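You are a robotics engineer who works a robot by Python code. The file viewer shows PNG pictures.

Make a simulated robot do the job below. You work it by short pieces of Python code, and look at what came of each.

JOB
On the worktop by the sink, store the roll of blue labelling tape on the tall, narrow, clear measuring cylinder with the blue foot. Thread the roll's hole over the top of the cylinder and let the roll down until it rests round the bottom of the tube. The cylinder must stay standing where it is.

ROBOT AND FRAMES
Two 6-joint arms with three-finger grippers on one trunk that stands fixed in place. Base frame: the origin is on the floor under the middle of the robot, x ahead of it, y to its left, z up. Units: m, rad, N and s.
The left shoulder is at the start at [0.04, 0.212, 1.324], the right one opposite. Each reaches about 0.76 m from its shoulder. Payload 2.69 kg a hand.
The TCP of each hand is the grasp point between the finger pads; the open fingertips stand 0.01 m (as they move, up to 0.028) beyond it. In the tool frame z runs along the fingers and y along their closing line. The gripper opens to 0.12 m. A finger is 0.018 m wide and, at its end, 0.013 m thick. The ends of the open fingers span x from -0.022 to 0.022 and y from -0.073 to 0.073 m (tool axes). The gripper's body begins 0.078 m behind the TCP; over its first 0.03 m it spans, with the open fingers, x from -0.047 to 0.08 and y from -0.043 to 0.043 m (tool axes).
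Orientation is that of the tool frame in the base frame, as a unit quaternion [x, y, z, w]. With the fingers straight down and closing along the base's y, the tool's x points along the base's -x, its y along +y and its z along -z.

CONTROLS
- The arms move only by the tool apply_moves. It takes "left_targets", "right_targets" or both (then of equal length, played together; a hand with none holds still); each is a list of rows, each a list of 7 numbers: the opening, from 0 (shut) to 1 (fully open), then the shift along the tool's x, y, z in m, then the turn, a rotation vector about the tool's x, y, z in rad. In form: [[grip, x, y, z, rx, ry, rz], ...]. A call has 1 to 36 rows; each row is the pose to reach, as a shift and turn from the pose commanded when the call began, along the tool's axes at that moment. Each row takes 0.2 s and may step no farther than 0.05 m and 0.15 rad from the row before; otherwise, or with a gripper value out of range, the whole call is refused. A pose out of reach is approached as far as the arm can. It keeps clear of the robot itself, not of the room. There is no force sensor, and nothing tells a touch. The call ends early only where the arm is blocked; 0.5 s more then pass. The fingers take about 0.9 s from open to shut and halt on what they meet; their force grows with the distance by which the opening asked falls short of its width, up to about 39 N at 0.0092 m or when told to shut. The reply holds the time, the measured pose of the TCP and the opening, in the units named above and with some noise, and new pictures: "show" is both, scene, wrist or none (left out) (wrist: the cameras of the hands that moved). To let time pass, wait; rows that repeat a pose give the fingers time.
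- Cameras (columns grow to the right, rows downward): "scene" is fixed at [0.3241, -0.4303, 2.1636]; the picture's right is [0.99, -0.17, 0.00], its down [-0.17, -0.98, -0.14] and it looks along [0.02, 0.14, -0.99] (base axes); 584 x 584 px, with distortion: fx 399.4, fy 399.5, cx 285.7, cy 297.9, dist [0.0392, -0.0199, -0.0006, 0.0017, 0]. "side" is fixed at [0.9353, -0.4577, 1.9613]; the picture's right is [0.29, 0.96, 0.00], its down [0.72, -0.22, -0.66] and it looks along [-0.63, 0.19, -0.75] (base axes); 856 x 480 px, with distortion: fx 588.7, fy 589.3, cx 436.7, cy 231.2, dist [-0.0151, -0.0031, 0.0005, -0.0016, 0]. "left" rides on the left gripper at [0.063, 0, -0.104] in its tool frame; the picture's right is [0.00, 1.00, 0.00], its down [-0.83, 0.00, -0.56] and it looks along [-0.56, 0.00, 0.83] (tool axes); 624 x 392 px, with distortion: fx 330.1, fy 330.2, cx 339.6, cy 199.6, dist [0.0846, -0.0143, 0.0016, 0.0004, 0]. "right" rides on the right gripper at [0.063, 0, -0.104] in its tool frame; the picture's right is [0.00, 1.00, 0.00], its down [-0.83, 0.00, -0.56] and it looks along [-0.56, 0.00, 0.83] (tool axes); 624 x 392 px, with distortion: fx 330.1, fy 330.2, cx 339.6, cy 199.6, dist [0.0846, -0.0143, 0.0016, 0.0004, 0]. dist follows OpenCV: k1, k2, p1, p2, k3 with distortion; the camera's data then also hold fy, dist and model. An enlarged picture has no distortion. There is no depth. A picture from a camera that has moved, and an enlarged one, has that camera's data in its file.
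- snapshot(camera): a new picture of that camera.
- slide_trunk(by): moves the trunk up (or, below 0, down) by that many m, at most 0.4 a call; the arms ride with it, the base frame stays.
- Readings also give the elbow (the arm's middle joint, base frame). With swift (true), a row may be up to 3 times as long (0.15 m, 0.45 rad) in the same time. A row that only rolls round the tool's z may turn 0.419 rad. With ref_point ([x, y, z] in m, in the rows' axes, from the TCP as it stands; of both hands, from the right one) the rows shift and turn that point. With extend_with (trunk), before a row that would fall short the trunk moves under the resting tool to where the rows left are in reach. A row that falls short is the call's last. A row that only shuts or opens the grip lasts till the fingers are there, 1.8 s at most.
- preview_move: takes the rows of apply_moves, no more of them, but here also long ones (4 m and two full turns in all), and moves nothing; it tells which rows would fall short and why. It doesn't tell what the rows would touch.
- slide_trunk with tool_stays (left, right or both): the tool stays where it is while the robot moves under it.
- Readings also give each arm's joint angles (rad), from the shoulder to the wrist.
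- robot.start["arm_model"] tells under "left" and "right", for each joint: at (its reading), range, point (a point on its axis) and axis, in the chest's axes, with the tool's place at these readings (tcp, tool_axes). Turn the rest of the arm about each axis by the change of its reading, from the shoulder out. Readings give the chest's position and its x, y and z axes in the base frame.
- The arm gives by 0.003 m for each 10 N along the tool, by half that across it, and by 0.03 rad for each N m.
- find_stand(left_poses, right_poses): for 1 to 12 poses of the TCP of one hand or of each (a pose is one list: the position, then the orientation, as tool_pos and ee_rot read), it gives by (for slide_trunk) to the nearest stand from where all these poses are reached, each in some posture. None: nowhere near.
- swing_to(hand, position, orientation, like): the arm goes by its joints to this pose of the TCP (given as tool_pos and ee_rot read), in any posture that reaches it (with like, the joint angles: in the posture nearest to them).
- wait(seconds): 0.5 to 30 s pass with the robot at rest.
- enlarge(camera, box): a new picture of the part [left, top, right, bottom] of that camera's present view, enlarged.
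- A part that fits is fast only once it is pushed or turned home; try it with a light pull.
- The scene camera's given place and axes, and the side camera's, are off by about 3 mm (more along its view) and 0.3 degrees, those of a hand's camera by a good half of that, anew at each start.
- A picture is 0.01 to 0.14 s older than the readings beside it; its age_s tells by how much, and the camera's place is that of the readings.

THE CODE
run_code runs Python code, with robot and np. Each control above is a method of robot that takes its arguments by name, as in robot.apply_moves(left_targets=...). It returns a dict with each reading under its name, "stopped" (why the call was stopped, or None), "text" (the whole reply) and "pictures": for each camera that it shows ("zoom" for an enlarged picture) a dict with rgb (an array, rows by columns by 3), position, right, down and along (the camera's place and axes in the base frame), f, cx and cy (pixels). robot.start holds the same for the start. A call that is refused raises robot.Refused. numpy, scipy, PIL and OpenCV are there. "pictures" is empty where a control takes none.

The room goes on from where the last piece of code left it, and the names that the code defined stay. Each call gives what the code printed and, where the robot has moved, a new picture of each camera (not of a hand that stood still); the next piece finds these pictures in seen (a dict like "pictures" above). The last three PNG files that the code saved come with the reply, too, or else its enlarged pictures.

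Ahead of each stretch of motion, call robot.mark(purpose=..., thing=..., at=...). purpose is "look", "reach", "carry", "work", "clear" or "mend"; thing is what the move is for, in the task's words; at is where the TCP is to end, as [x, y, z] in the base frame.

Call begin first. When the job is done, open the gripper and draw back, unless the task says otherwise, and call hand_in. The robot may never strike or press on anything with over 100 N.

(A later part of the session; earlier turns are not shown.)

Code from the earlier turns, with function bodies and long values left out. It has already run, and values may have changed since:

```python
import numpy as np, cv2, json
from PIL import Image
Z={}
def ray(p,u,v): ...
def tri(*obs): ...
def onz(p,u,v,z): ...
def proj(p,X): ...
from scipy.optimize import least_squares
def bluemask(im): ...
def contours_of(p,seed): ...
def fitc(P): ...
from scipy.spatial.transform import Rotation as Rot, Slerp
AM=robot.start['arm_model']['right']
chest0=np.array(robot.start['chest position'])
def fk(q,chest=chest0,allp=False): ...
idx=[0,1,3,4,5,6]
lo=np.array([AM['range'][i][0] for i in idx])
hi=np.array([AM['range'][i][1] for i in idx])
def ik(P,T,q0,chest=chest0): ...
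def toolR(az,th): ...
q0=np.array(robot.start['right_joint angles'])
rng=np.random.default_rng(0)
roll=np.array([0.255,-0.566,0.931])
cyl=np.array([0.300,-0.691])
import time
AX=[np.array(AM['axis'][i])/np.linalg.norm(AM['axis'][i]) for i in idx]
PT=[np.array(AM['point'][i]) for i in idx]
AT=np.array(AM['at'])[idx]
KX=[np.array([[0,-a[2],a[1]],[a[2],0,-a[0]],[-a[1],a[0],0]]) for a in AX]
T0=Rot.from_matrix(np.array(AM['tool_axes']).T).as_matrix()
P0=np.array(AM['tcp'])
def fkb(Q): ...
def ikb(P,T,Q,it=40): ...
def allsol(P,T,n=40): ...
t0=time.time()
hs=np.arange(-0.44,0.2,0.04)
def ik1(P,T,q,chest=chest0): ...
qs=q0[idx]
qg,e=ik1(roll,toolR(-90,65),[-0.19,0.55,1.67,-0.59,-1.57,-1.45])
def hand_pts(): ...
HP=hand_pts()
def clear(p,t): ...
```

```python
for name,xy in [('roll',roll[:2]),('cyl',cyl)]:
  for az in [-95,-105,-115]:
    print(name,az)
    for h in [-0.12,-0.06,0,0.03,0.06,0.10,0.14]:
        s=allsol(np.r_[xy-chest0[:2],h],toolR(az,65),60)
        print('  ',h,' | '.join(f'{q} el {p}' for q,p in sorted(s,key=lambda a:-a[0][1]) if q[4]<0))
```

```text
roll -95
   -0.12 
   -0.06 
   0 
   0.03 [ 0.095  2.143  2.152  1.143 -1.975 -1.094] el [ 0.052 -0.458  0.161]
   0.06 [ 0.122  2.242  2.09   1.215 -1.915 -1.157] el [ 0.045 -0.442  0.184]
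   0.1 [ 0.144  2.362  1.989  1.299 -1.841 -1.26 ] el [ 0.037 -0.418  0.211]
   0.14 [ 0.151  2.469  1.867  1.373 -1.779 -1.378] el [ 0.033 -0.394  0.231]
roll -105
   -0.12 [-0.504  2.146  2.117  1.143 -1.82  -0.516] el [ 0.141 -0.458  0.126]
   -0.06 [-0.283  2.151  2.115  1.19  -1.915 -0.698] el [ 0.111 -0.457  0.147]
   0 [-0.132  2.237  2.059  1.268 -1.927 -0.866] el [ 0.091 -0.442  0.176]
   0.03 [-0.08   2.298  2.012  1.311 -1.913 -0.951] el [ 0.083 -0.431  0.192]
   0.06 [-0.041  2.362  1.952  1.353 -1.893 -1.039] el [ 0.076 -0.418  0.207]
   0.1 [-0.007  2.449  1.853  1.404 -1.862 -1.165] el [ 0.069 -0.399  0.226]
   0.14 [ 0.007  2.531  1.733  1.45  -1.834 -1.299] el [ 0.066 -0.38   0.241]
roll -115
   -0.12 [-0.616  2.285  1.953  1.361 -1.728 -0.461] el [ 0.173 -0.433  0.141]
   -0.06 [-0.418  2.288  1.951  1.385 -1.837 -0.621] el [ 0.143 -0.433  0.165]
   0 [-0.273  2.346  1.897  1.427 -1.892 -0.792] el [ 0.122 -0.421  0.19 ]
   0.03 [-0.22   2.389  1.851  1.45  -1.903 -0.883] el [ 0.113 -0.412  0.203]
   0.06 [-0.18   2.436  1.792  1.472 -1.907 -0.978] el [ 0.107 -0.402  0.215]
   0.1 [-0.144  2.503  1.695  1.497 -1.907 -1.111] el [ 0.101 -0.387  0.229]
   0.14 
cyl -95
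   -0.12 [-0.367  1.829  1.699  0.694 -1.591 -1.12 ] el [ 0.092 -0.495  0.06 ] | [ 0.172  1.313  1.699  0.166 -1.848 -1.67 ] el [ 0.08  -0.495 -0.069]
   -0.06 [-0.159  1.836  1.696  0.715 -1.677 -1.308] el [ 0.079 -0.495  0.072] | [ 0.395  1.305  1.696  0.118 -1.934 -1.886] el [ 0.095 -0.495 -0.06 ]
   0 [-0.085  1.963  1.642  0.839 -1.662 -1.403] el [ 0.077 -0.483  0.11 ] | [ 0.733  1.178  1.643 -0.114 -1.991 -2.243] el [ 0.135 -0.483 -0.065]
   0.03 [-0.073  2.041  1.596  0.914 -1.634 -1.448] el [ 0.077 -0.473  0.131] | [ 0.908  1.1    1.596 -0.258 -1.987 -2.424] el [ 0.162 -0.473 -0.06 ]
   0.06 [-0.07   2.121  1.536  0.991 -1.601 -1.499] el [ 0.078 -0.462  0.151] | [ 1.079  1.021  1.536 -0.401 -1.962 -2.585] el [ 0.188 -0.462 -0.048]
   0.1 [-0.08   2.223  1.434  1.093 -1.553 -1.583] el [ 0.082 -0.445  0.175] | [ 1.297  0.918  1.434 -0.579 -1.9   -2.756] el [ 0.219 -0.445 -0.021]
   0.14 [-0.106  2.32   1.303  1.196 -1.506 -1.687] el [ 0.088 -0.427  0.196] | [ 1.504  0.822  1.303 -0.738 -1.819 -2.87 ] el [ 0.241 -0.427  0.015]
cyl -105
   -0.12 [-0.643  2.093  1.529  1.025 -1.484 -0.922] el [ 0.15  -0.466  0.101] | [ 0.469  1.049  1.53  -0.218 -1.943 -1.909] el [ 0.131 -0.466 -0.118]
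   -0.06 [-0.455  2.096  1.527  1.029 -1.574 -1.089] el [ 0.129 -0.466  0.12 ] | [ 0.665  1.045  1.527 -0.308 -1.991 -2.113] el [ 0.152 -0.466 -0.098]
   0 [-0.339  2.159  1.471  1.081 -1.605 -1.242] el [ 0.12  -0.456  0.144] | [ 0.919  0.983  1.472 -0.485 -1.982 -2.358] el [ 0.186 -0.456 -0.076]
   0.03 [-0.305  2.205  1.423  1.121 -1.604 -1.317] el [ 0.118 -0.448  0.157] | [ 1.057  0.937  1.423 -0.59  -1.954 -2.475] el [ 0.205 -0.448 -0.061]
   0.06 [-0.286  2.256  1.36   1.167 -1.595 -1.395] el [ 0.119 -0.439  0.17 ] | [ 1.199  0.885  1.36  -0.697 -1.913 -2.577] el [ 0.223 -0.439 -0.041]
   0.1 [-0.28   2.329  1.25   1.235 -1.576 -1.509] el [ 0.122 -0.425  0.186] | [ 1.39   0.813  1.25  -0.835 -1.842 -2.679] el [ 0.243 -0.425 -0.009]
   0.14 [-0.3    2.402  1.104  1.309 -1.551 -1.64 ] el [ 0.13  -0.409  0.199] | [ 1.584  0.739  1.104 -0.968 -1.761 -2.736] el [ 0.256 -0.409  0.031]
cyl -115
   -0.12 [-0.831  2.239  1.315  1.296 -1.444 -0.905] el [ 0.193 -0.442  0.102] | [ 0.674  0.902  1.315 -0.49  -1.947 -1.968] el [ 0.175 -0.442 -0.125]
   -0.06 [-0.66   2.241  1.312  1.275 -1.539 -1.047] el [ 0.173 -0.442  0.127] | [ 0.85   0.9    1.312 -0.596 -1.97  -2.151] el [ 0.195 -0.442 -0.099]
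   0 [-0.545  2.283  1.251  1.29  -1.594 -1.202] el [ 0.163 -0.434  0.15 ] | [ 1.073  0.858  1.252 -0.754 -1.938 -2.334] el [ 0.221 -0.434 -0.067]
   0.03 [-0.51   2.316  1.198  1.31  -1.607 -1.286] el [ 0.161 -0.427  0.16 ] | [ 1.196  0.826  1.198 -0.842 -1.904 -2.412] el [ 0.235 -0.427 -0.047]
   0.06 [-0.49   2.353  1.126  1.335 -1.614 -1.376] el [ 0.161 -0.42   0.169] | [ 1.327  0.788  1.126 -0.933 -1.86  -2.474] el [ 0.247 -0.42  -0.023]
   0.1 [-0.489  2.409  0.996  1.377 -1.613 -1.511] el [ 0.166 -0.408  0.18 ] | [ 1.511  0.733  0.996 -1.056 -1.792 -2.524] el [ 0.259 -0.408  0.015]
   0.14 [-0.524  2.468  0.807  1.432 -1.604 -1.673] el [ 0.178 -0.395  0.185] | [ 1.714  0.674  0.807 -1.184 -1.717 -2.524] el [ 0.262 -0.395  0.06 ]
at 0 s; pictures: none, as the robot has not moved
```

```python
p=Z['side_roll'];o,i=contours_of(p,(270,230))
zt=0.929
Pi=np.array([onz(p,u,v,zt) for u,v in i]);c,_=fitc(Pi)
ob=o[(o[:,1]>330)&(o[:,0]>300)&(o[:,0]<560)]
for h in [0.022,0.023,0.024,0.025,0.026]:
    Pb=np.array([onz(p,u,v,zt-h) for u,v in ob]);print(h,np.mean(np.hypot(Pb[:,0]-c[0],Pb[:,1]-c[1])).round(4))
AZ,TH=-110,65
Tg=toolR(AZ,TH)
def interp(p0,R0,p1,R1,n):
    sl=Slerp([0,1],Rot.from_matrix([R0,R1]))
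    return [(p0+(p1-p0)*s,sl(s).as_matrix()) for s in np.linspace(0,1,n+1)[1:]]
for dt in [-0.25,-0.28]:
    ch=chest0+[0,0,dt]
    ps=np.array(robot.start['right_tool_pos'])+[0,0,dt];Rs=Rot.from_quat(robot.start['right_ee_rot']).as_matrix()
    pre=roll-0.085*Tg[:,2]+[0,0,0.01]
    path=interp(ps,Rs,pre,Tg,8)+interp(pre,Tg,roll,Tg,2)+interp(roll,Tg,np.r_[roll[:2],1.21],Tg,4)+interp(np.r_[roll[:2],1.21],Tg,np.r_[cyl,1.21],Tg,2)+interp(np.r_[cyl,1.21],Tg,np.r_[cyl,0.931],Tg,4)+interp(np.r_[cyl,0.931],Tg,np.r_[cyl,0.931]-0.15*Tg[:,2],Tg,2)
    q=qs;print(dt)
    for P,T in path:
        q,e=ik1(P,T,q,ch);print('  ',P,q,round(e,4),'margin',np.minimum(q-lo,hi-q).min().round(2))
```

```text
0.022 0.0576
0.023 0.0571
0.024 0.0566
0.025 0.0561
0.026 0.0556
-0.25
   [ 0.324 -0.423  1.086] [-0.181  2.544  1.494  2.451 -1.569 -0.173] 0.0 margin 0.02
   [ 0.318 -0.433  1.07 ] [-0.248  2.566  1.529  2.374 -1.578 -0.274] 0.003 margin 0.0
   [ 0.312 -0.443  1.055] [-0.309  2.566  1.589  2.283 -1.569 -0.35 ] 0.012 margin 0.0
   [ 0.306 -0.453  1.039] [-0.366  2.566  1.669  2.181 -1.548 -0.4  ] 0.0205 margin 0.0
   [ 0.3   -0.463  1.024] [-0.423  2.566  1.762  2.066 -1.524 -0.424] 0.0281 margin 0.0
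   [ 0.294 -0.473  1.008] [-0.486  2.566  1.864  1.938 -1.506 -0.422] 0.0341 margin 0.0
   [ 0.287 -0.484  0.992] [-0.558  2.566  1.968  1.795 -1.504 -0.397] 0.0371 margin 0.0
   [ 0.281 -0.494  0.977] [-0.642  2.566  2.069  1.635 -1.53  -0.355] 0.0352 margin 0.0
   [ 0.268 -0.53   0.954] [-0.657  2.452  2.06   1.443 -1.624 -0.355] 0.0 margin 0.11
   [ 0.255 -0.566  0.931] [-0.662  2.245  2.024  1.252 -1.706 -0.407] 0.0 margin 0.3
   [ 0.255 -0.566  1.001] [-0.4    2.222  2.04   1.282 -1.849 -0.607] 0.0 margin 0.16
   [ 0.255 -0.566  1.071] [-0.215  2.292  1.986  1.347 -1.902 -0.807] 0.0 margin 0.11
   [ 0.255 -0.566  1.14 ] [-0.107  2.413  1.863  1.42  -1.895 -1.019] 0.0 margin 0.11
   [ 0.255 -0.566  1.21 ] [-0.062  2.543  1.673  1.481 -1.869 -1.254] 0.0 margin 0.02
   [ 0.277 -0.628  1.21 ] [-0.185  2.455  1.396  1.354 -1.765 -1.424] 0.0 margin 0.11
   [ 0.3   -0.691  1.21 ] [-0.4    2.428  0.997  1.359 -1.579 -1.624] 0.0 margin 0.14
   [ 0.3   -0.691  1.14 ] [-0.385  2.316  1.239  1.258 -1.601 -1.391] 0.0 margin 0.25
   [ 0.3   -0.691  1.071] [-0.451  2.222  1.375  1.184 -1.593 -1.198] 0.0 margin 0.34
   [ 0.3   -0.691  1.001] [-0.598  2.171  1.431  1.153 -1.532 -1.017] 0.0 margin 0.39
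   [ 0.3   -0.691  0.931] [-0.829  2.187  1.414  1.179 -1.408 -0.838] 0.0 margin 0.32
   [ 0.323 -0.627  0.963] [-0.767  2.36   1.559  1.337 -1.498 -0.757] 0.0 margin 0.21
   [ 0.346 -0.563  0.994] [-0.742  2.566  1.62   1.557 -1.514 -0.718] 0.007 margin 0.0
-0.28
   [ 0.324 -0.423  1.06 ] [-0.18   2.55   1.481  2.457 -1.579 -0.181] 0.0 margin 0.02
   [ 0.318 -0.433  1.048] [-0.245  2.566  1.506  2.384 -1.598 -0.29 ] 0.0062 margin 0.0
   [ 0.312 -0.443  1.036] [-0.299  2.566  1.56   2.296 -1.597 -0.375] 0.0163 margin 0.0
   [ 0.306 -0.453  1.024] [-0.347  2.566  1.637  2.197 -1.583 -0.435] 0.0255 margin 0.0
   [ 0.3   -0.463  1.012] [-0.391  2.566  1.731  2.085 -1.564 -0.47 ] 0.0333 margin 0.0
   [ 0.294 -0.473  1.001] [-0.437  2.566  1.838  1.96  -1.548 -0.481] 0.0389 margin 0.0
   [ 0.287 -0.484  0.989] [-0.488  2.566  1.951  1.819 -1.546 -0.469] 0.0407 margin 0.0
   [ 0.281 -0.494  0.977] [-0.548  2.566  2.065  1.66  -1.574 -0.44 ] 0.0362 margin 0.0
   [ 0.268 -0.53   0.954] [-0.552  2.447  2.066  1.463 -1.677 -0.436] 0.0 margin 0.12
   [ 0.255 -0.566  0.931] [-0.541  2.223  2.039  1.26  -1.778 -0.493] 0.0 margin 0.23
   [ 0.255 -0.566  1.001] [-0.311  2.242  2.026  1.307 -1.882 -0.693] 0.0 margin 0.13
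   [ 0.255 -0.566  1.071] [-0.16   2.341  1.942  1.378 -1.903 -0.896] 0.0 margin 0.1
   [ 0.255 -0.566  1.14 ] [-0.08   2.47   1.79   1.448 -1.884 -1.117] 0.0 margin 0.1
   [ 0.255 -0.566  1.21 ] [-0.061  2.566  1.57   1.502 -1.858 -1.362] 0.0133 margin 0.0
   [ 0.277 -0.628  1.21 ] [-0.198  2.509  1.282  1.388 -1.749 -1.528] 0.0 margin 0.06
   [ 0.3   -0.691  1.21 ] [-0.44   2.477  0.839  1.414 -1.566 -1.751] 0.0 margin 0.09
   [ 0.3   -0.691  1.14 ] [-0.381  2.364  1.151  1.299 -1.594 -1.484] 0.0 margin 0.2
   [ 0.3   -0.691  1.071] [-0.413  2.259  1.327  1.212 -1.601 -1.278] 0.0 margin 0.31
   [ 0.3   -0.691  1.001] [-0.524  2.186  1.416  1.16  -1.566 -1.094] 0.0 margin 0.38
   [ 0.3   -0.691  0.931] [-0.72   2.172  1.431  1.161 -1.469 -0.914] 0.0 margin 0.39
   [ 0.323 -0.627  0.963] [-0.68   2.358  1.561  1.339 -1.544 -0.829] 0.0 margin 0.21
   [ 0.346 -0.563  0.994] [-0.669  2.566  1.609  1.568 -1.552 -0.791] 0.0095 margin 0.0
at 0 s; pictures: none, as the robot has not moved
```

```python
hdir=np.array([np.cos(np.radians(AZ)),np.sin(np.radians(AZ)),0])
dt=-0.23;ch=chest0+[0,0,dt]
hover=roll-0.03*hdir+[0,0,0.055]
qh,e=ik1(hover,Tg,[-0.5,2.3,2.0,1.3,-1.8,-0.5],ch);print(hover,qh,e)
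Q=qs+np.linspace(0,1,13)[:,None]*(qh-qs)
p,t,ax,pt=fkb(Q)
for i in range(len(Q)):
    print('   ',p[i]+ch,'z',t[i][:,2],'wrist',pt[i][4]+ch,np.round(clear(p[i]+ch,t[i]),3))
path=interp(hover,Tg,roll,Tg,2)+interp(roll,Tg,np.r_[0.262,-0.585,1.205],Tg,4)+interp(np.r_[0.262,-0.585,1.205],Tg,np.r_[cyl,1.205],Tg,2)+interp(np.r_[cyl,1.205],Tg,np.r_[cyl,0.931],Tg,4)+interp(np.r_[cyl,0.931],Tg,np.r_[cyl,0.931]-0.12*Tg[:,2]+[0,0,0.03],Tg,2)
q=qh
for P,T in path:
    q,e=ik1(P,T,q,ch);print('  ',P,q,round(e,4),'margin',np.minimum(q-lo,hi-q).min().round(2))
```

```text
[ 0.265 -0.538  0.986] [-0.597  2.4    2.061  1.411 -1.677 -0.408] 3.045428336518776e-16
    [ 0.33  -0.412  1.122] z [ 0.002 -0.002 -1.   ] wrist [ 0.33  -0.411  1.343] [0.181 1.112]
    [ 0.32  -0.425  1.1  ] z [-0.091 -0.082 -0.992] wrist [ 0.34  -0.407  1.319] [0.166 1.082]
    [ 0.31  -0.439  1.082] z [-0.176 -0.163 -0.971] wrist [ 0.349 -0.403  1.296] [0.152 1.057]
    [ 0.3   -0.452  1.066] z [-0.252 -0.245 -0.936] wrist [ 0.355 -0.398  1.272] [0.138 1.035]
    [ 0.29  -0.465  1.052] z [-0.315 -0.326 -0.891] wrist [ 0.36  -0.393  1.248] [0.126 1.017]
    [ 0.282 -0.478  1.04 ] z [-0.365 -0.406 -0.838] wrist [ 0.362 -0.389  1.225] [0.115 1.002]
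    [ 0.275 -0.49   1.03 ] z [-0.401 -0.483 -0.778] wrist [ 0.363 -0.383  1.202] [0.106 0.99 ]
    [ 0.269 -0.501  1.022] z [-0.421 -0.558 -0.715] wrist [ 0.362 -0.378  1.179] [0.098 0.982]
    [ 0.266 -0.511  1.014] z [-0.427 -0.628 -0.65 ] wrist [ 0.36  -0.373  1.157] [0.093 0.975]
    [ 0.263 -0.52   1.007] z [-0.418 -0.694 -0.587] wrist [ 0.355 -0.367  1.136] [0.089 0.97 ]
    [ 0.263 -0.528  1.   ] z [-0.394 -0.753 -0.526] wrist [ 0.349 -0.362  1.116] [0.089 0.967]
    [ 0.263 -0.534  0.993] z [-0.358 -0.806 -0.471] wrist [ 0.342 -0.356  1.097] [0.091 0.964]
    [ 0.265 -0.538  0.986] z [-0.31  -0.852 -0.423] wrist [ 0.334 -0.35   1.079] [0.096 0.962]
   [ 0.26  -0.552  0.959] [-0.667  2.326  2.04   1.326 -1.673 -0.376] 0.0 margin 0.24
   [ 0.255 -0.566  0.931] [-0.746  2.268  2.006  1.25  -1.652 -0.351] 0.0 margin 0.3
   [ 0.257 -0.571  1.   ] [-0.473  2.208  2.024  1.255 -1.813 -0.566] 0.0 margin 0.19
   [ 0.259 -0.575  1.068] [-0.271  2.241  1.973  1.292 -1.889 -0.779] 0.0 margin 0.12
   [ 0.26  -0.58   1.137] [-0.15   2.341  1.856  1.351 -1.891 -0.992] 0.0 margin 0.12
   [ 0.262 -0.585  1.205] [-0.1    2.463  1.674  1.409 -1.859 -1.22 ] 0.0 margin 0.1
   [ 0.281 -0.638  1.205] [-0.209  2.403  1.427  1.315 -1.754 -1.37 ] 0.0 margin 0.16
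   [ 0.3   -0.691  1.205] [-0.384  2.388  1.099  1.32  -1.589 -1.533] 0.0 margin 0.18
   [ 0.3   -0.691  1.137] [-0.399  2.281  1.295  1.229 -1.603 -1.322] 0.0 margin 0.28
   [ 0.3   -0.691  1.068] [-0.489  2.199  1.401  1.169 -1.58  -1.139] 0.0 margin 0.37
   [ 0.3   -0.691  1.   ] [-0.66   2.169  1.434  1.155 -1.501 -0.962] 0.0 margin 0.4
   [ 0.3   -0.691  0.931] [-0.907  2.204  1.396  1.197 -1.362 -0.79 ] 0.0 margin 0.24
   [ 0.319 -0.64   0.971] [-0.791  2.322  1.535  1.3   -1.479 -0.759] 0.0 margin 0.24
   [ 0.337 -0.589  1.012] [-0.723  2.49   1.605  1.467 -1.527 -0.749] 0.0 margin 0.08
at 0 s; pictures: none, as the robot has not moved
```

```python
def pose(r): return np.array(r['right_tool_pos']),Rot.from_quat(r['right_ee_rot']).as_matrix()
def rows_for(path,P0,R0,grip):
    g=np.broadcast_to(grip,(len(path),))
    return [[float(gi),*map(float,R0.T@(P-P0)),*map(float,Rot.from_matrix(R0.T@T).as_rotvec())] for (P,T),gi in zip(path,g)]
def show(r): 
    P,T=pose(r);print('stopped',r['stopped'],'t',r['time_s'],'P',np.round(P,4).tolist(),'rot err',Rot.from_matrix(T@Tg.T).as_rotvec(),'w',r['right_grip_width'],'q',r['right_joint angles'],'chest',r['chest position'])
robot.mark(purpose='reach',thing='roll of blue labelling tape',at=hover.tolist())
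r=robot.slide_trunk(by=-0.23);show(r)
Pc,Rc=pose(r)
s=np.linspace(0,1,17)[1:];s=0.5*s+0.5*(3*s**2-2*s**3)
Q=qs+s[:,None]*(qh-qs);p,t,_,_=fkb(Q)
path=[(p[i]+ch,t[i]) for i in range(len(Q))]
rows=rows_for(path,Pc,Rc,1.0)
pv=robot.preview_move(right_targets=rows);print(pv['text'])
```

```text
stopped None t 3.1 P [0.3308, -0.4109, 1.1207] rot err [ 0.686 -0.983 -1.081] w 0.1201 q [-0.099, 2.513, 0.0, 1.496, 2.513, -1.532, -0.044] chest [0.0007, 0.0007, 1.095]
every row is in reach
at 3 s; pictures: scene, right, left, side
```

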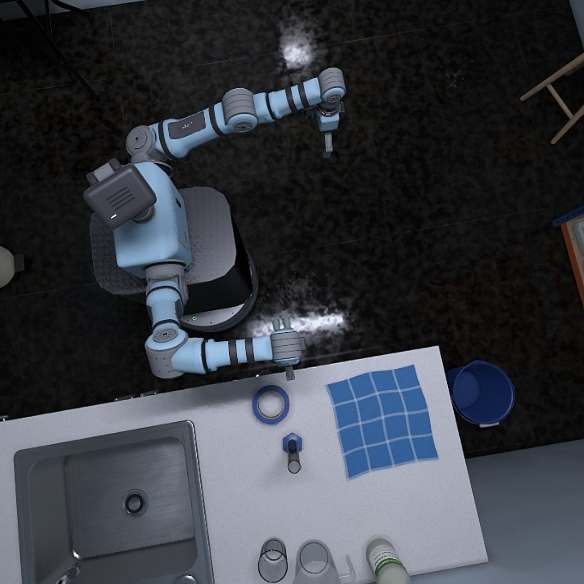

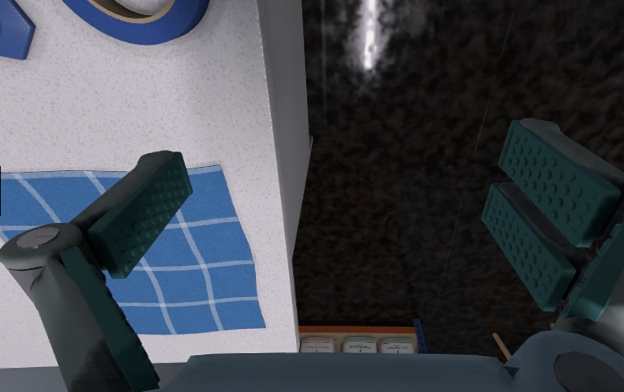

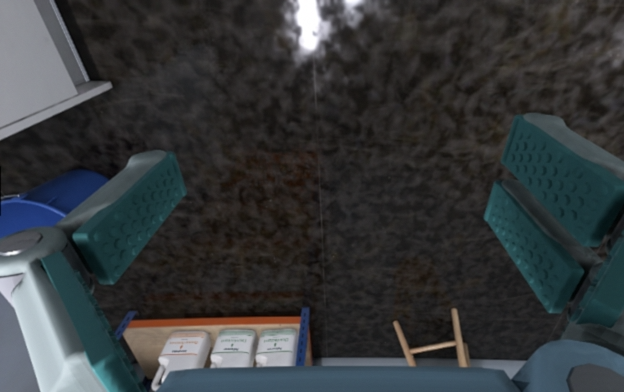

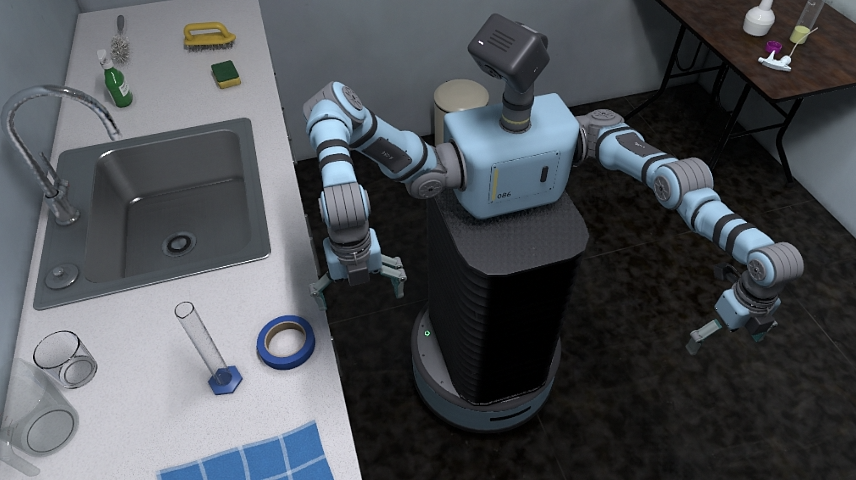

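```python
W0=seen['right']
r=robot.apply_moves(right_targets=rows,show='wrist');show(r)
Pc,Rc=path[-1]
W1=r['pictures']['right']
```

```text
stopped None t 6.7 P [0.2641, -0.5396, 0.9859] rot err [0.002 0.001 0.008] w 0.1201 q [-0.592, 2.393, 0.0, 2.063, 1.405, -1.681, -0.414] chest [0.0007, 0.0005, 1.0951]
at 7 s; pictures: scene, right, side
```

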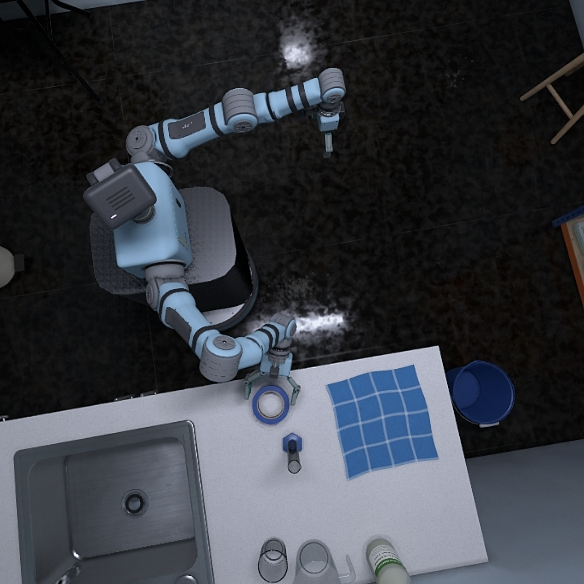

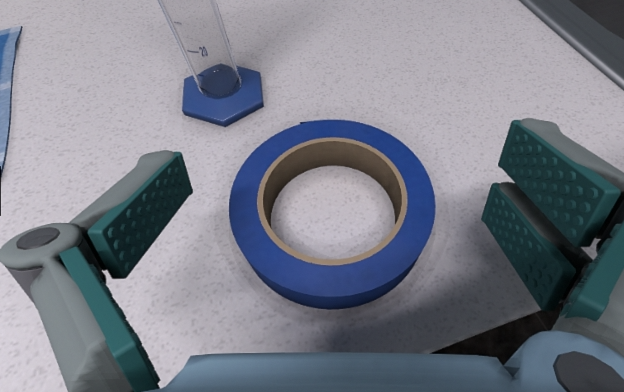

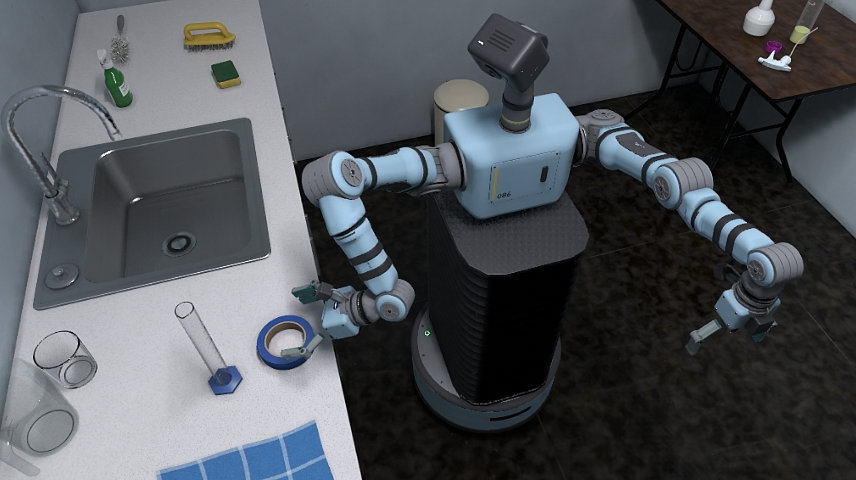

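```python
def zoom(cam,box,name=None):
    r=robot.enlarge(camera=cam,box=box);p=r['pictures']['zoom']
    if name: Image.fromarray(p['rgb']).save(name+'.png')
    return p
Z['w_roll']=zoom('right',[172,50,492,320],'w_roll')
Z['w_L']=zoom('right',[60,130,220,300],'w_L')
Z['w_R']=zoom('right',[460,105,624,325],'w_R')
for k in ['w_roll','w_L','w_R']: print(k,Z[k]['rgb'].shape,{a:b for a,b in Z[k].items() if a!='rgb'})
snaps=[robot.snapshot(camera='right') for i in range(5)]
print(snaps[0].keys())
for s_ in snaps:
    p=s_['pictures']['right'];o,i=contours_of(p,(245,205))
    zs=[]
    for z in [0.925,0.929]:
        Pi=np.array([onz(p,u,v,z) for u,v in i]);Po=np.array([onz(p,u,v,z) for u,v in o[o[:,1]<200]])
        print(z,fitc(Pi)[0].tolist(),fitc(Po)[0].tolist(),end=' | ')
    print(p['position'].tolist())
```

```text
w_roll (388, 624, 3) {'position': array([ 0.289, -0.477,  1.09 ]), 'right': array([-0.942,  0.336,  0.005]), 'down': array([ 0.285,  0.807, -0.517]), 'along': array([-0.178, -0.485, -0.856]), 'f': 481.4, 'cx': 322.6, 'cy': 215.0, 'age_s': 0.05}
w_L (388, 624, 3) {'position': array([ 0.289, -0.477,  1.09 ]), 'right': array([-0.942,  0.336,  0.005]), 'down': array([ 0.285,  0.807, -0.517]), 'along': array([-0.178, -0.485, -0.856]), 'f': 766.5, 'cx': 740.1, 'cy': 159.6, 'age_s': 0.05}
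w_R (388, 624, 3) {'position': array([ 0.289, -0.477,  1.09 ]), 'right': array([-0.942,  0.336,  0.005]), 'down': array([ 0.285,  0.807, -0.517]), 'along': array([-0.178, -0.485, -0.856]), 'f': 594.6, 'cx': 49.8, 'cy': 167.8, 'age_s': 0.05}
dict_keys(['stopped', 'text', 'taken', 'pictures'])
0.925 [0.257, -0.5758, 0.0445] [0.257, -0.5756, 0.0592] | 0.929 [0.2578, -0.5734, 0.0434] [0.2578, -0.5732, 0.0578] | [0.2886, -0.4767, 1.0899]
0.925 [0.257, -0.5758, 0.0445] [0.257, -0.5756, 0.0592] | 0.929 [0.2578, -0.5734, 0.0434] [0.2578, -0.5732, 0.0578] | [0.2886, -0.4767, 1.0899]
0.925 [0.257, -0.5758, 0.0445] [0.257, -0.5756, 0.0592] | 0.929 [0.2578, -0.5734, 0.0434] [0.2578, -0.5732, 0.0578] | [0.2886, -0.4767, 1.0899]
0.925 [0.257, -0.5758, 0.0445] [0.257, -0.5756, 0.0592] | 0.929 [0.2578, -0.5734, 0.0434] [0.2578, -0.5732, 0.0578] | [0.2886, -0.4767, 1.0899]
0.925 [0.257, -0.5758, 0.0445] [0.257, -0.5756, 0.0592] | 0.929 [0.2578, -0.5734, 0.0434] [0.2578, -0.5732, 0.0578] | [0.2886, -0.4767, 1.0899]
at 7 s; pictures: w_roll.png, w_L.png, w_R.png
```

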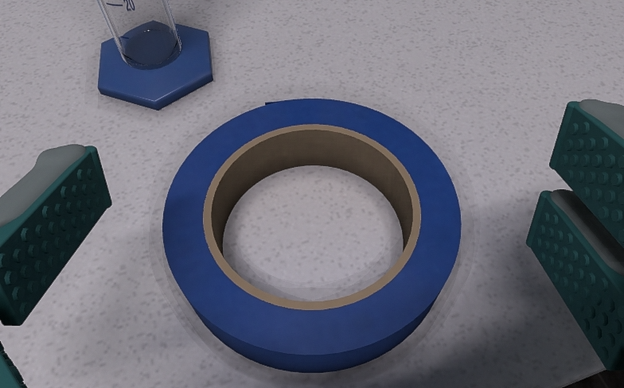

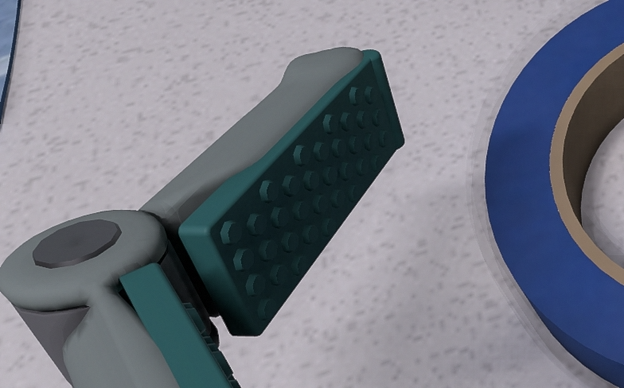

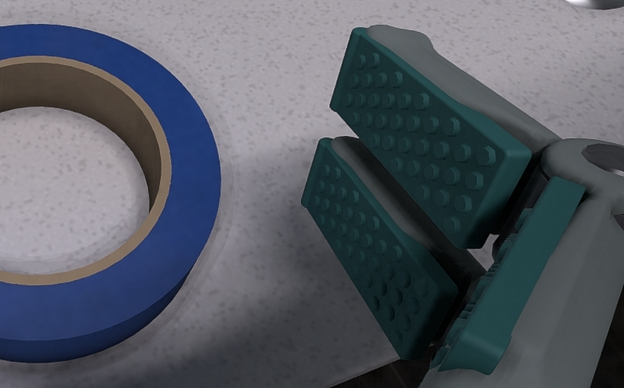

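```python
Pm,Rm=pose(r)
def toolcam(p,Pm,Rm):
    q=dict(p);q['position']=Rm.T@(np.array(p['position'])-Pm)
    for k in ['right','down','along']: q[k]=Rm.T@np.array(p[k])
    return q
tc=toolcam(W1,Pm,Rm);print({k:np.round(tc[k],4).tolist() for k in ['position','right','down','along']})
def astool(p):
    q=dict(p)
    for k in ['position','right','down','along']: q[k]=tc[k]
    return q
def ony(p,u,v,y):
    o,d=ray(p,u,v);return o+d*(y-o[1])/d[1]
for nm,y,pts in [('w_L',-0.06,[(379,52),(403,145),(208,226),(258,335)]),('w_R',0.06,[(354,29),(330,107),(509,152),(468,247),(319,141),(301,205),(441,288),(402,357)])]:
    for uv in pts: print(nm,uv,np.round(ony(astool(Z[nm]),*uv,y),4).tolist())
p=Z['w_roll'];o,i=contours_of(p,(180,230))
for z in [0.929,0.932,0.935,0.938]:
    Pi=np.array([onz(p,u,v,z) for u,v in i]);Po=np.array([onz(p,u,v,z) for u,v in o[o[:,1]<220]])
    print(z,fitc(Pi)[0].tolist(),fitc(Pi)[1],fitc(Po)[0].tolist())
Z['w_Lt']=zoom('right',[140,140,220,200],'w_Lt')
Z['w_Rt']=zoom('right',[465,110,565,230],'w_Rt')
Z['s_h']=zoom('side',[245,265,385,380],'s_h')
```

```text
{'position': [0.0656, -0.0018, -0.1052], 'right': [0.0025, 1.0, -0.0029], 'down': [-0.8308, 0.0005, -0.5567], 'along': [-0.5565, 0.0038, 0.8308]}
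w_L (379, 52) [0.0107, -0.06, 0.0081]
w_L (403, 145) [-0.0066, -0.06, 0.0072]
w_L (208, 226) [0.0125, -0.06, -0.0391]
w_L (258, 335) [-0.004, -0.06, -0.0396]
w_R (354, 29) [0.0223, 0.06, 0.01]
w_R (330, 107) [0.0044, 0.06, 0.0102]
w_R (509, 152) [0.0232, 0.06, -0.038]
w_R (468, 247) [0.0074, 0.06, -0.0392]
w_R (319, 141) [-0.0045, 0.06, 0.0106]
w_R (301, 205) [-0.0225, 0.06, 0.0101]
w_R (441, 288) [-0.0019, 0.06, -0.0382]
w_R (402, 357) [-0.0194, 0.06, -0.0376]
0.929 [0.2578, -0.5733, 0.0432] 0.00013 [0.2578, -0.5732, 0.0579]
0.932 [0.2583, -0.5715, 0.0424] 0.00013 [0.2583, -0.5714, 0.0569]
0.935 [0.2589, -0.5697, 0.0416] 0.00013 [0.2589, -0.5696, 0.0558]
0.938 [0.2595, -0.5679, 0.0408] 0.00013 [0.2595, -0.5678, 0.0547]
at 7 s; pictures: w_Lt.png, w_Rt.png, s_h.png
```

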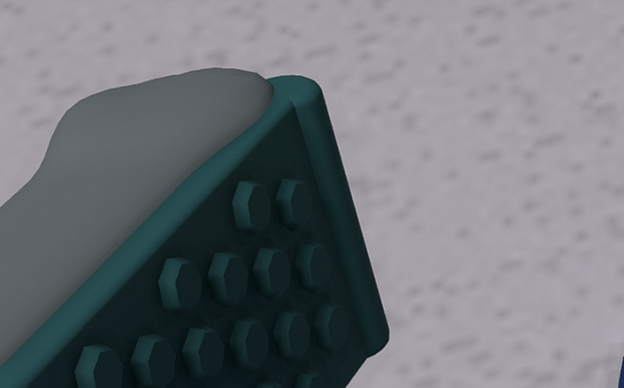

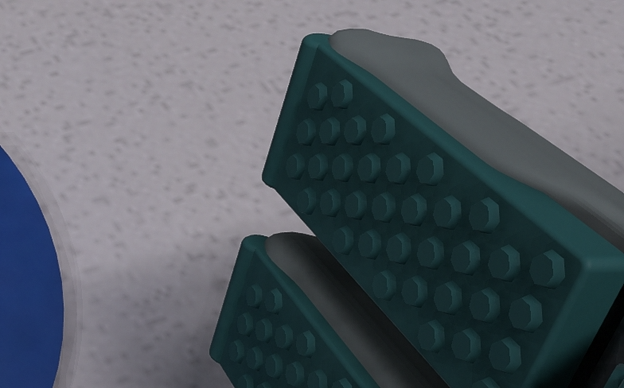

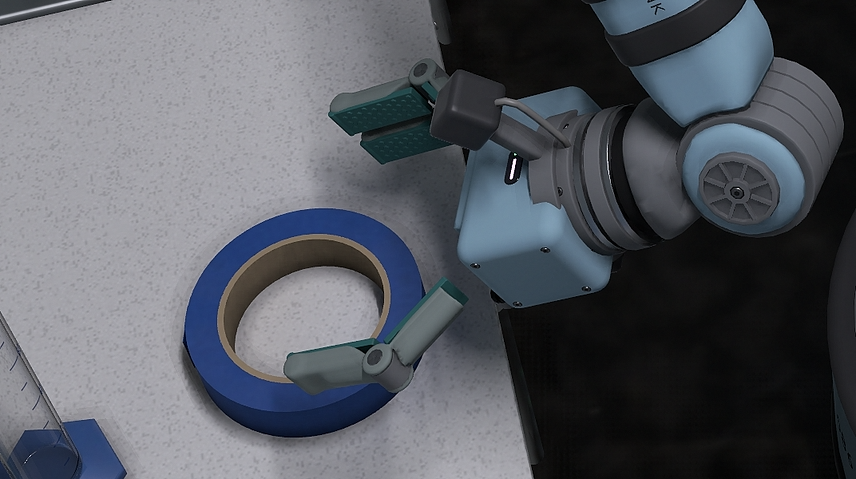

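```python
print('check foot',tri((W0,34,25),(W1,222,122)),tri((W0,25,57),(W1,184,112)))
ZT=0.910
rollc=np.array([0.2587,-0.5703])
# roll the hand 2 deg so the single finger (tool -y) sits a little lower
Tq=Rot.from_rotvec(-hdir*np.radians(2)).as_matrix()@Tg
if Tq[2,1]<0: Tq=Rot.from_rotvec(hdir*np.radians(2)).as_matrix()@Tg
G=np.r_[rollc,ZT+0.0272]-0.004*hdir+0.0006*Tg[:,1]
for nm,pt_ in [('low corner',[-0.0224,0.06,0.0145]),('low corner outer',[-0.0224,0.073,0.0145]),('single low',[-0.009,-0.06,0.0145]),('body',[-0.047,-0.043,-0.078])]:
    print(nm,(G+Tq@pt_)[2]-ZT)
def bez(ctrl,n,ease=True):
    ctrl=np.array(ctrl);s=np.linspace(0,1,n+1)[1:]
    if ease: s=0.3*s+0.7*(3*s**2-2*s**3)
    out=[]
    for u in s:
        c=ctrl.copy()
        while len(c)>1: c=c[:-1]*(1-u)+c[1:]*u
        out.append(c[0])
    return np.array(out),s
Pm,Rm=pose(r)
pts,s=bez([Pm,G-0.032*hdir+[0,0,0.012],G-0.022*hdir+[0,0,0.002],G],9)
sl=Slerp([0,1],Rot.from_matrix([Rm,Tq]))
path=[(P,sl(min(1,2*u)).as_matrix()) for P,u in zip(pts,s)]
rows=rows_for(path,Pm,Rm,1.0)
pv=robot.preview_move(right_targets=rows);print(pv['text'])
if 'every row' in pv['text']:
    robot.mark(purpose='reach',thing='roll of blue labelling tape',at=G.tolist())
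    r=robot.apply_moves(right_targets=rows,show='wrist');show(r);print(G,Rot.from_matrix(pose(r)[1]@Tq.T).as_rotvec())
    W2=r['pictures']['right']
    Z['s_g']=zoom('side',[235,280,365,390],'s_g')
```

```text
check foot (array([ 0.305, -0.634,  0.943]), [0.0005, 0.0005]) (array([ 0.328, -0.657,  0.936]), [0.0004, 0.0004])
low corner 0.002880810567914005
low corner outer 0.0033345040250465363
single low 0.010829997193807395
body 0.016072947768157486
every row is in reach
stopped None t 8.9 P [0.2607, -0.5648, 0.9364] rot err [ 0.011  0.029 -0.011] w 0.1201 q [-0.75, 2.309, 0.0, 1.969, 1.306, -1.632, -0.4] chest [0.0007, 0.0005, 1.0951]
[ 0.26  -0.566  0.937] [-0.001 -0.004 -0.011]
at 9 s; pictures: scene, right, side, s_g.png
```

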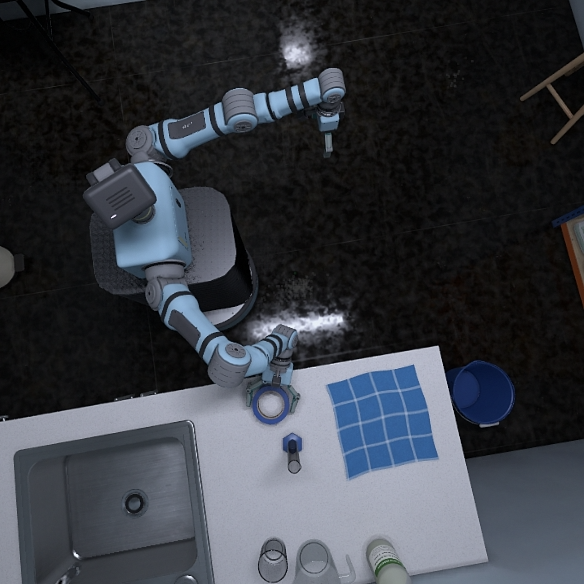

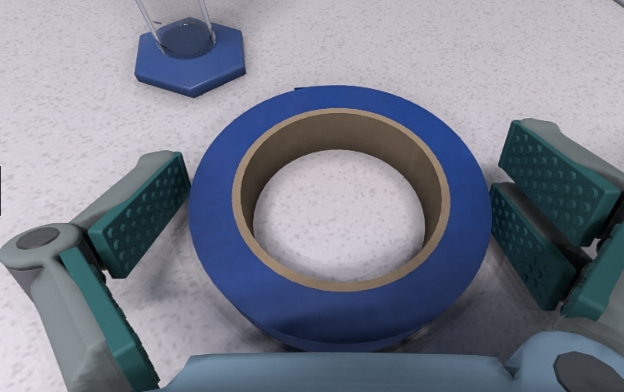

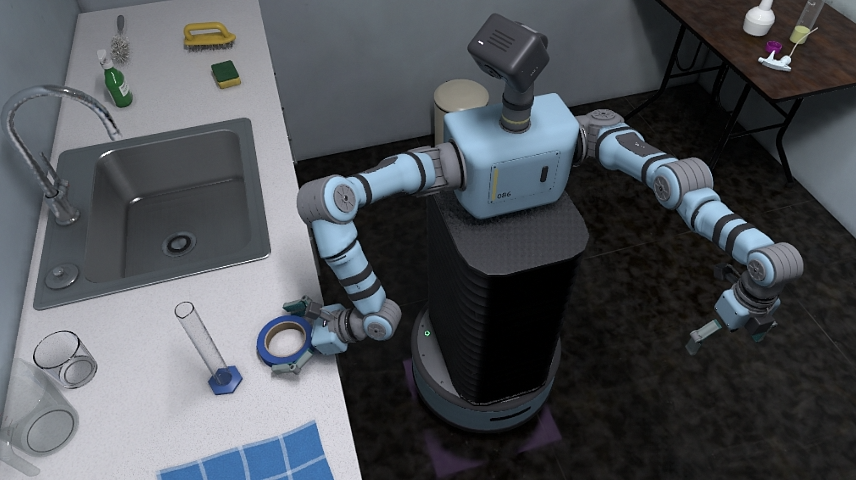

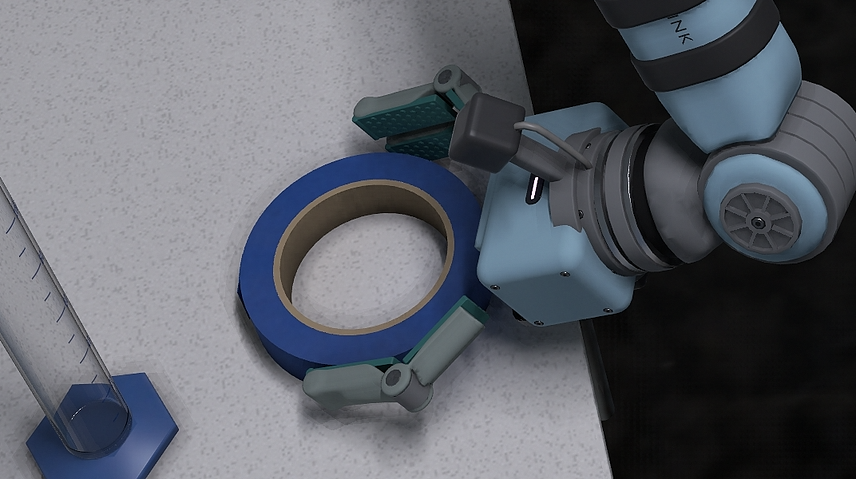

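```python
Z['w_g']=zoom('right',[150,60,530,360],'w_g')
p=Z['w_g'];Pm,Rm=pose(r)
m=bluemask(p['rgb']);ys,xs=np.nonzero(m[190:200]);print(xs.min(),xs.max())
def core_fit(p,seed,upright=True):
    o,i=contours_of(p,seed)
    def f(x):
        n=np.array([x[3],x[4],1.]) if not upright else np.array([0,0,1.]);n/=np.linalg.norm(n)
        D=np.array([ray(p,u,v)[1] for u,v in i[::4]]);O=np.array(p['position'])
        X=O+D*(((x[:3]-O)@n)/(D@n))[:,None]
        return np.linalg.norm(X-x[:3],axis=1)-0.0418
    O,d=ray(p,*i.mean(0));x0=np.r_[O+0.125*d,0,0]
    s=least_squares(f,x0,loss='soft_l1',f_scale=0.0002);return s.x,np.std(s.fun)
for up in [True,False]:
    x,e=core_fit(p,(312,85),up);print(np.round(x,4).tolist(),e,'rel h,y,z',np.round([(x[:3]-Pm)@hdir,(x[:3]-Pm)@Tg[:,1],x[2]-Pm[2]],4).tolist())
Z['w_foot']=zoom('right',[120,0,260,105],'w_foot')
Z['w_foot1']=Z['w_roll']
```

```text
14 623
[0.2583, -0.5695, 0.9312, 0.0, 0.0] 9.199174605247145e-05 rel h,y,z [0.0052, 0.0006, -0.0052]
[0.2583, -0.5695, 0.9311, 0.0006, 0.0024] 8.871694101384445e-05 rel h,y,z [0.0053, 0.0007, -0.0053]
at 9 s; pictures: w_g.png, w_foot.png
```

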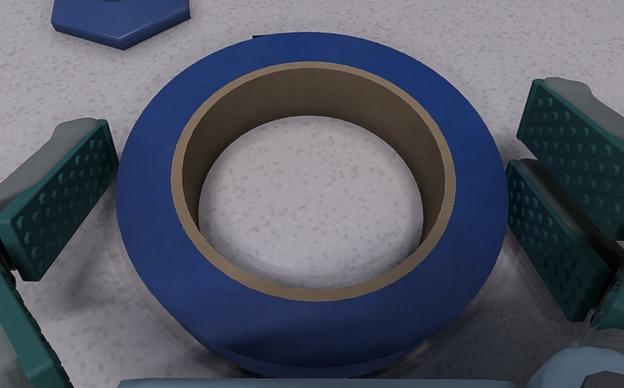

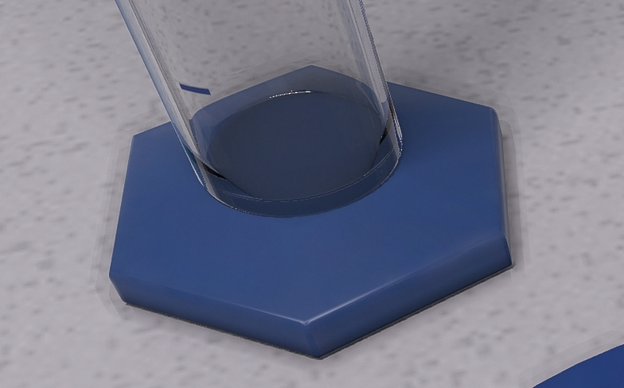

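```python
Pm,Rm=pose(r)
d=0.002*hdir+0.001*Tg[:,1]+[0,0,-0.001]
rows=rows_for([(Pm+d,Rm)]*3,Pm,Rm,[1.0,0.84,0.84])
robot.mark(purpose='reach',thing='roll of blue labelling tape',at=(Pm+d).tolist())
r=robot.apply_moves(right_targets=rows,show='wrist');show(r)
Z['w_c']=zoom('right',[110,60,570,360],'w_c')
Z['s_c']=zoom('side',[235,280,365,390],'s_c')
Pm,Rm=pose(r)
def blue_seed(p,uv):
    m=bluemask(p['rgb']);m=cv2.erode(m,np.ones((7,7),np.uint8));ys,xs=np.nonzero(m);k=np.argmin((xs-uv[0])**2+(ys-uv[1])**2);return xs[k],ys[k]
for up in [True,False]:
    x,e=core_fit(Z['w_c'],blue_seed(Z['w_c'],(312,45)),up);print(np.round(x,4).tolist(),e,'rel h,y,z',np.round([(x[:3]-Pm)@hdir,(x[:3]-Pm)@Tg[:,1],x[2]-Pm[2]],4).tolist())
```

```text
stopped None t 9.8 P [0.2594, -0.5665, 0.9363] rot err [ 0.009  0.029 -0.009] w 0.1103 q [-0.749, 2.295, 0.0, 1.97, 1.292, -1.639, -0.401] chest [0.0008, 0.0005, 1.0951]
[0.257, -0.5679, 0.9318, 0.0, 0.0] 0.00010026935800998605 rel h,y,z [0.0021, 0.0018, -0.0045]
[0.257, -0.5679, 0.9317, 0.0007, 0.0031] 9.507895901597743e-05 rel h,y,z [0.0021, 0.0018, -0.0046]
at 10 s; pictures: scene, right, side, w_c.png, s_c.png
```

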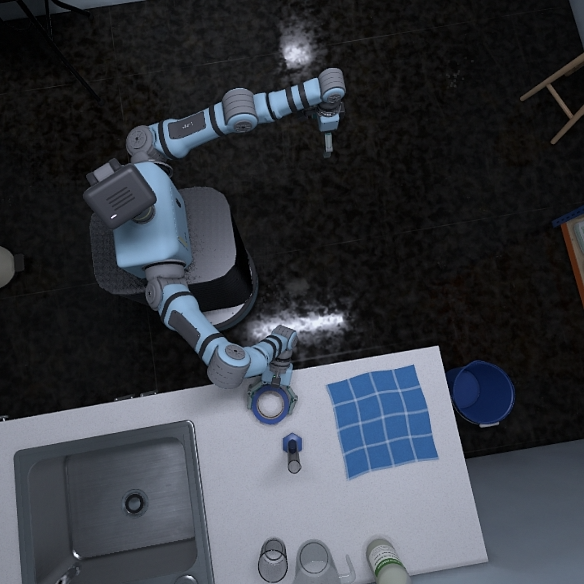

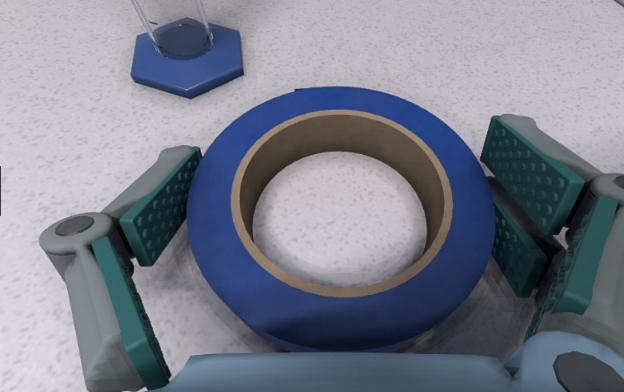

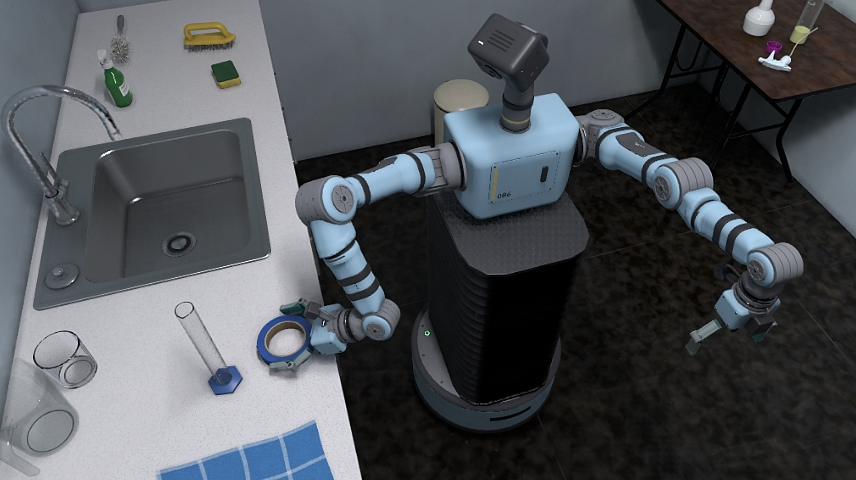

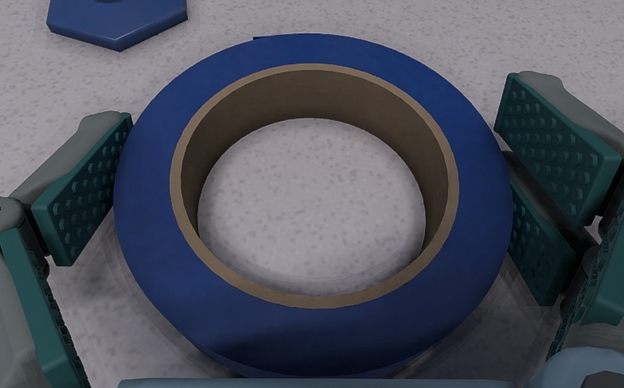

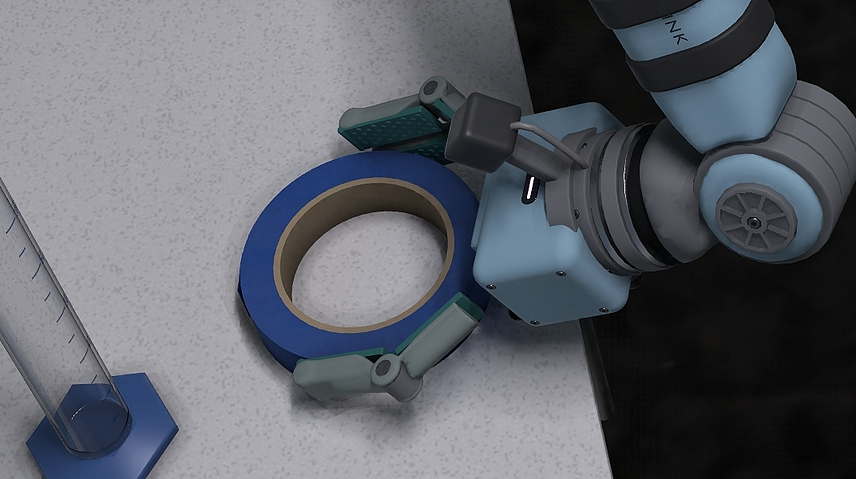

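```python
p=Z['w_foot']
for zt_ in [0.907,0.909]:
    B=np.array([onz(p,*uv,zt_) for uv in [(127,304),(319,358),(513,265)]])
    print('bottom',np.round(B[0]+B[2]-B[1],4).tolist(),np.linalg.norm(B[0]-B[1]).round(4),np.linalg.norm(B[2]-B[1]).round(4))
    Tp=np.array([onz(p,*uv,zt_+0.006) for uv in [(110,277),(306,322),(505,235),(497,110),(312,66),(133,136)]])
    print('top',np.round(Tp.mean(0),4).tolist(),np.linalg.norm(Tp-Tp.mean(0),axis=1).round(4).tolist())
Pg,Rg=pose(r)
rel0=x[:3]-Pg
up=[(Pg+[0,0,dz],Rg) for dz in [0.004,0.014,0.03,0.045]]
robot.mark(purpose='carry',thing='roll of blue labelling tape',at=[0.303,-0.692,1.21])
r=robot.apply_moves(right_targets=rows_for(up,Pg,Rg,0.84),show='wrist');show(r)
def held(name=None):
    p=zoom('right',[110,60,570,360],name);Pm,Rm=pose(r)
    x,e=core_fit(p,blue_seed(p,(312,45)),False)
    print('roll top',np.round(x,4).tolist(),round(e,5),'rel h,y,z',np.round([(x[:3]-Pm)@hdir,(x[:3]-Pm)@Tg[:,1],x[2]-Pm[2]],4).tolist());return x,p
x,_=held('w_l')
```

```text
bottom [0.302, -0.6963, 0.907] 0.0327 0.0335
top [0.3025, -0.6958, 0.913] [0.0332, 0.0316, 0.0331, 0.0331, 0.0328, 0.0329]
bottom [0.3018, -0.6934, 0.909] 0.0322 0.033
top [0.3023, -0.6927, 0.915] [0.0327, 0.0311, 0.0325, 0.0326, 0.0323, 0.0324]
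stopped None t 11.1 P [0.2584, -0.5674, 0.9801] rot err [ 0.011  0.028 -0.007] w 0.1103 q [-0.569, 2.26, 0.0, 2.0, 1.3, -1.747, -0.524] chest [0.0008, 0.0006, 1.0951]
roll top [0.2573, -0.5694, 0.977, -0.0004, 0.0006] 9e-05 rel h,y,z [0.0023, 0.0003, -0.0031]
at 11 s; pictures: scene, right, side, w_l.png
```

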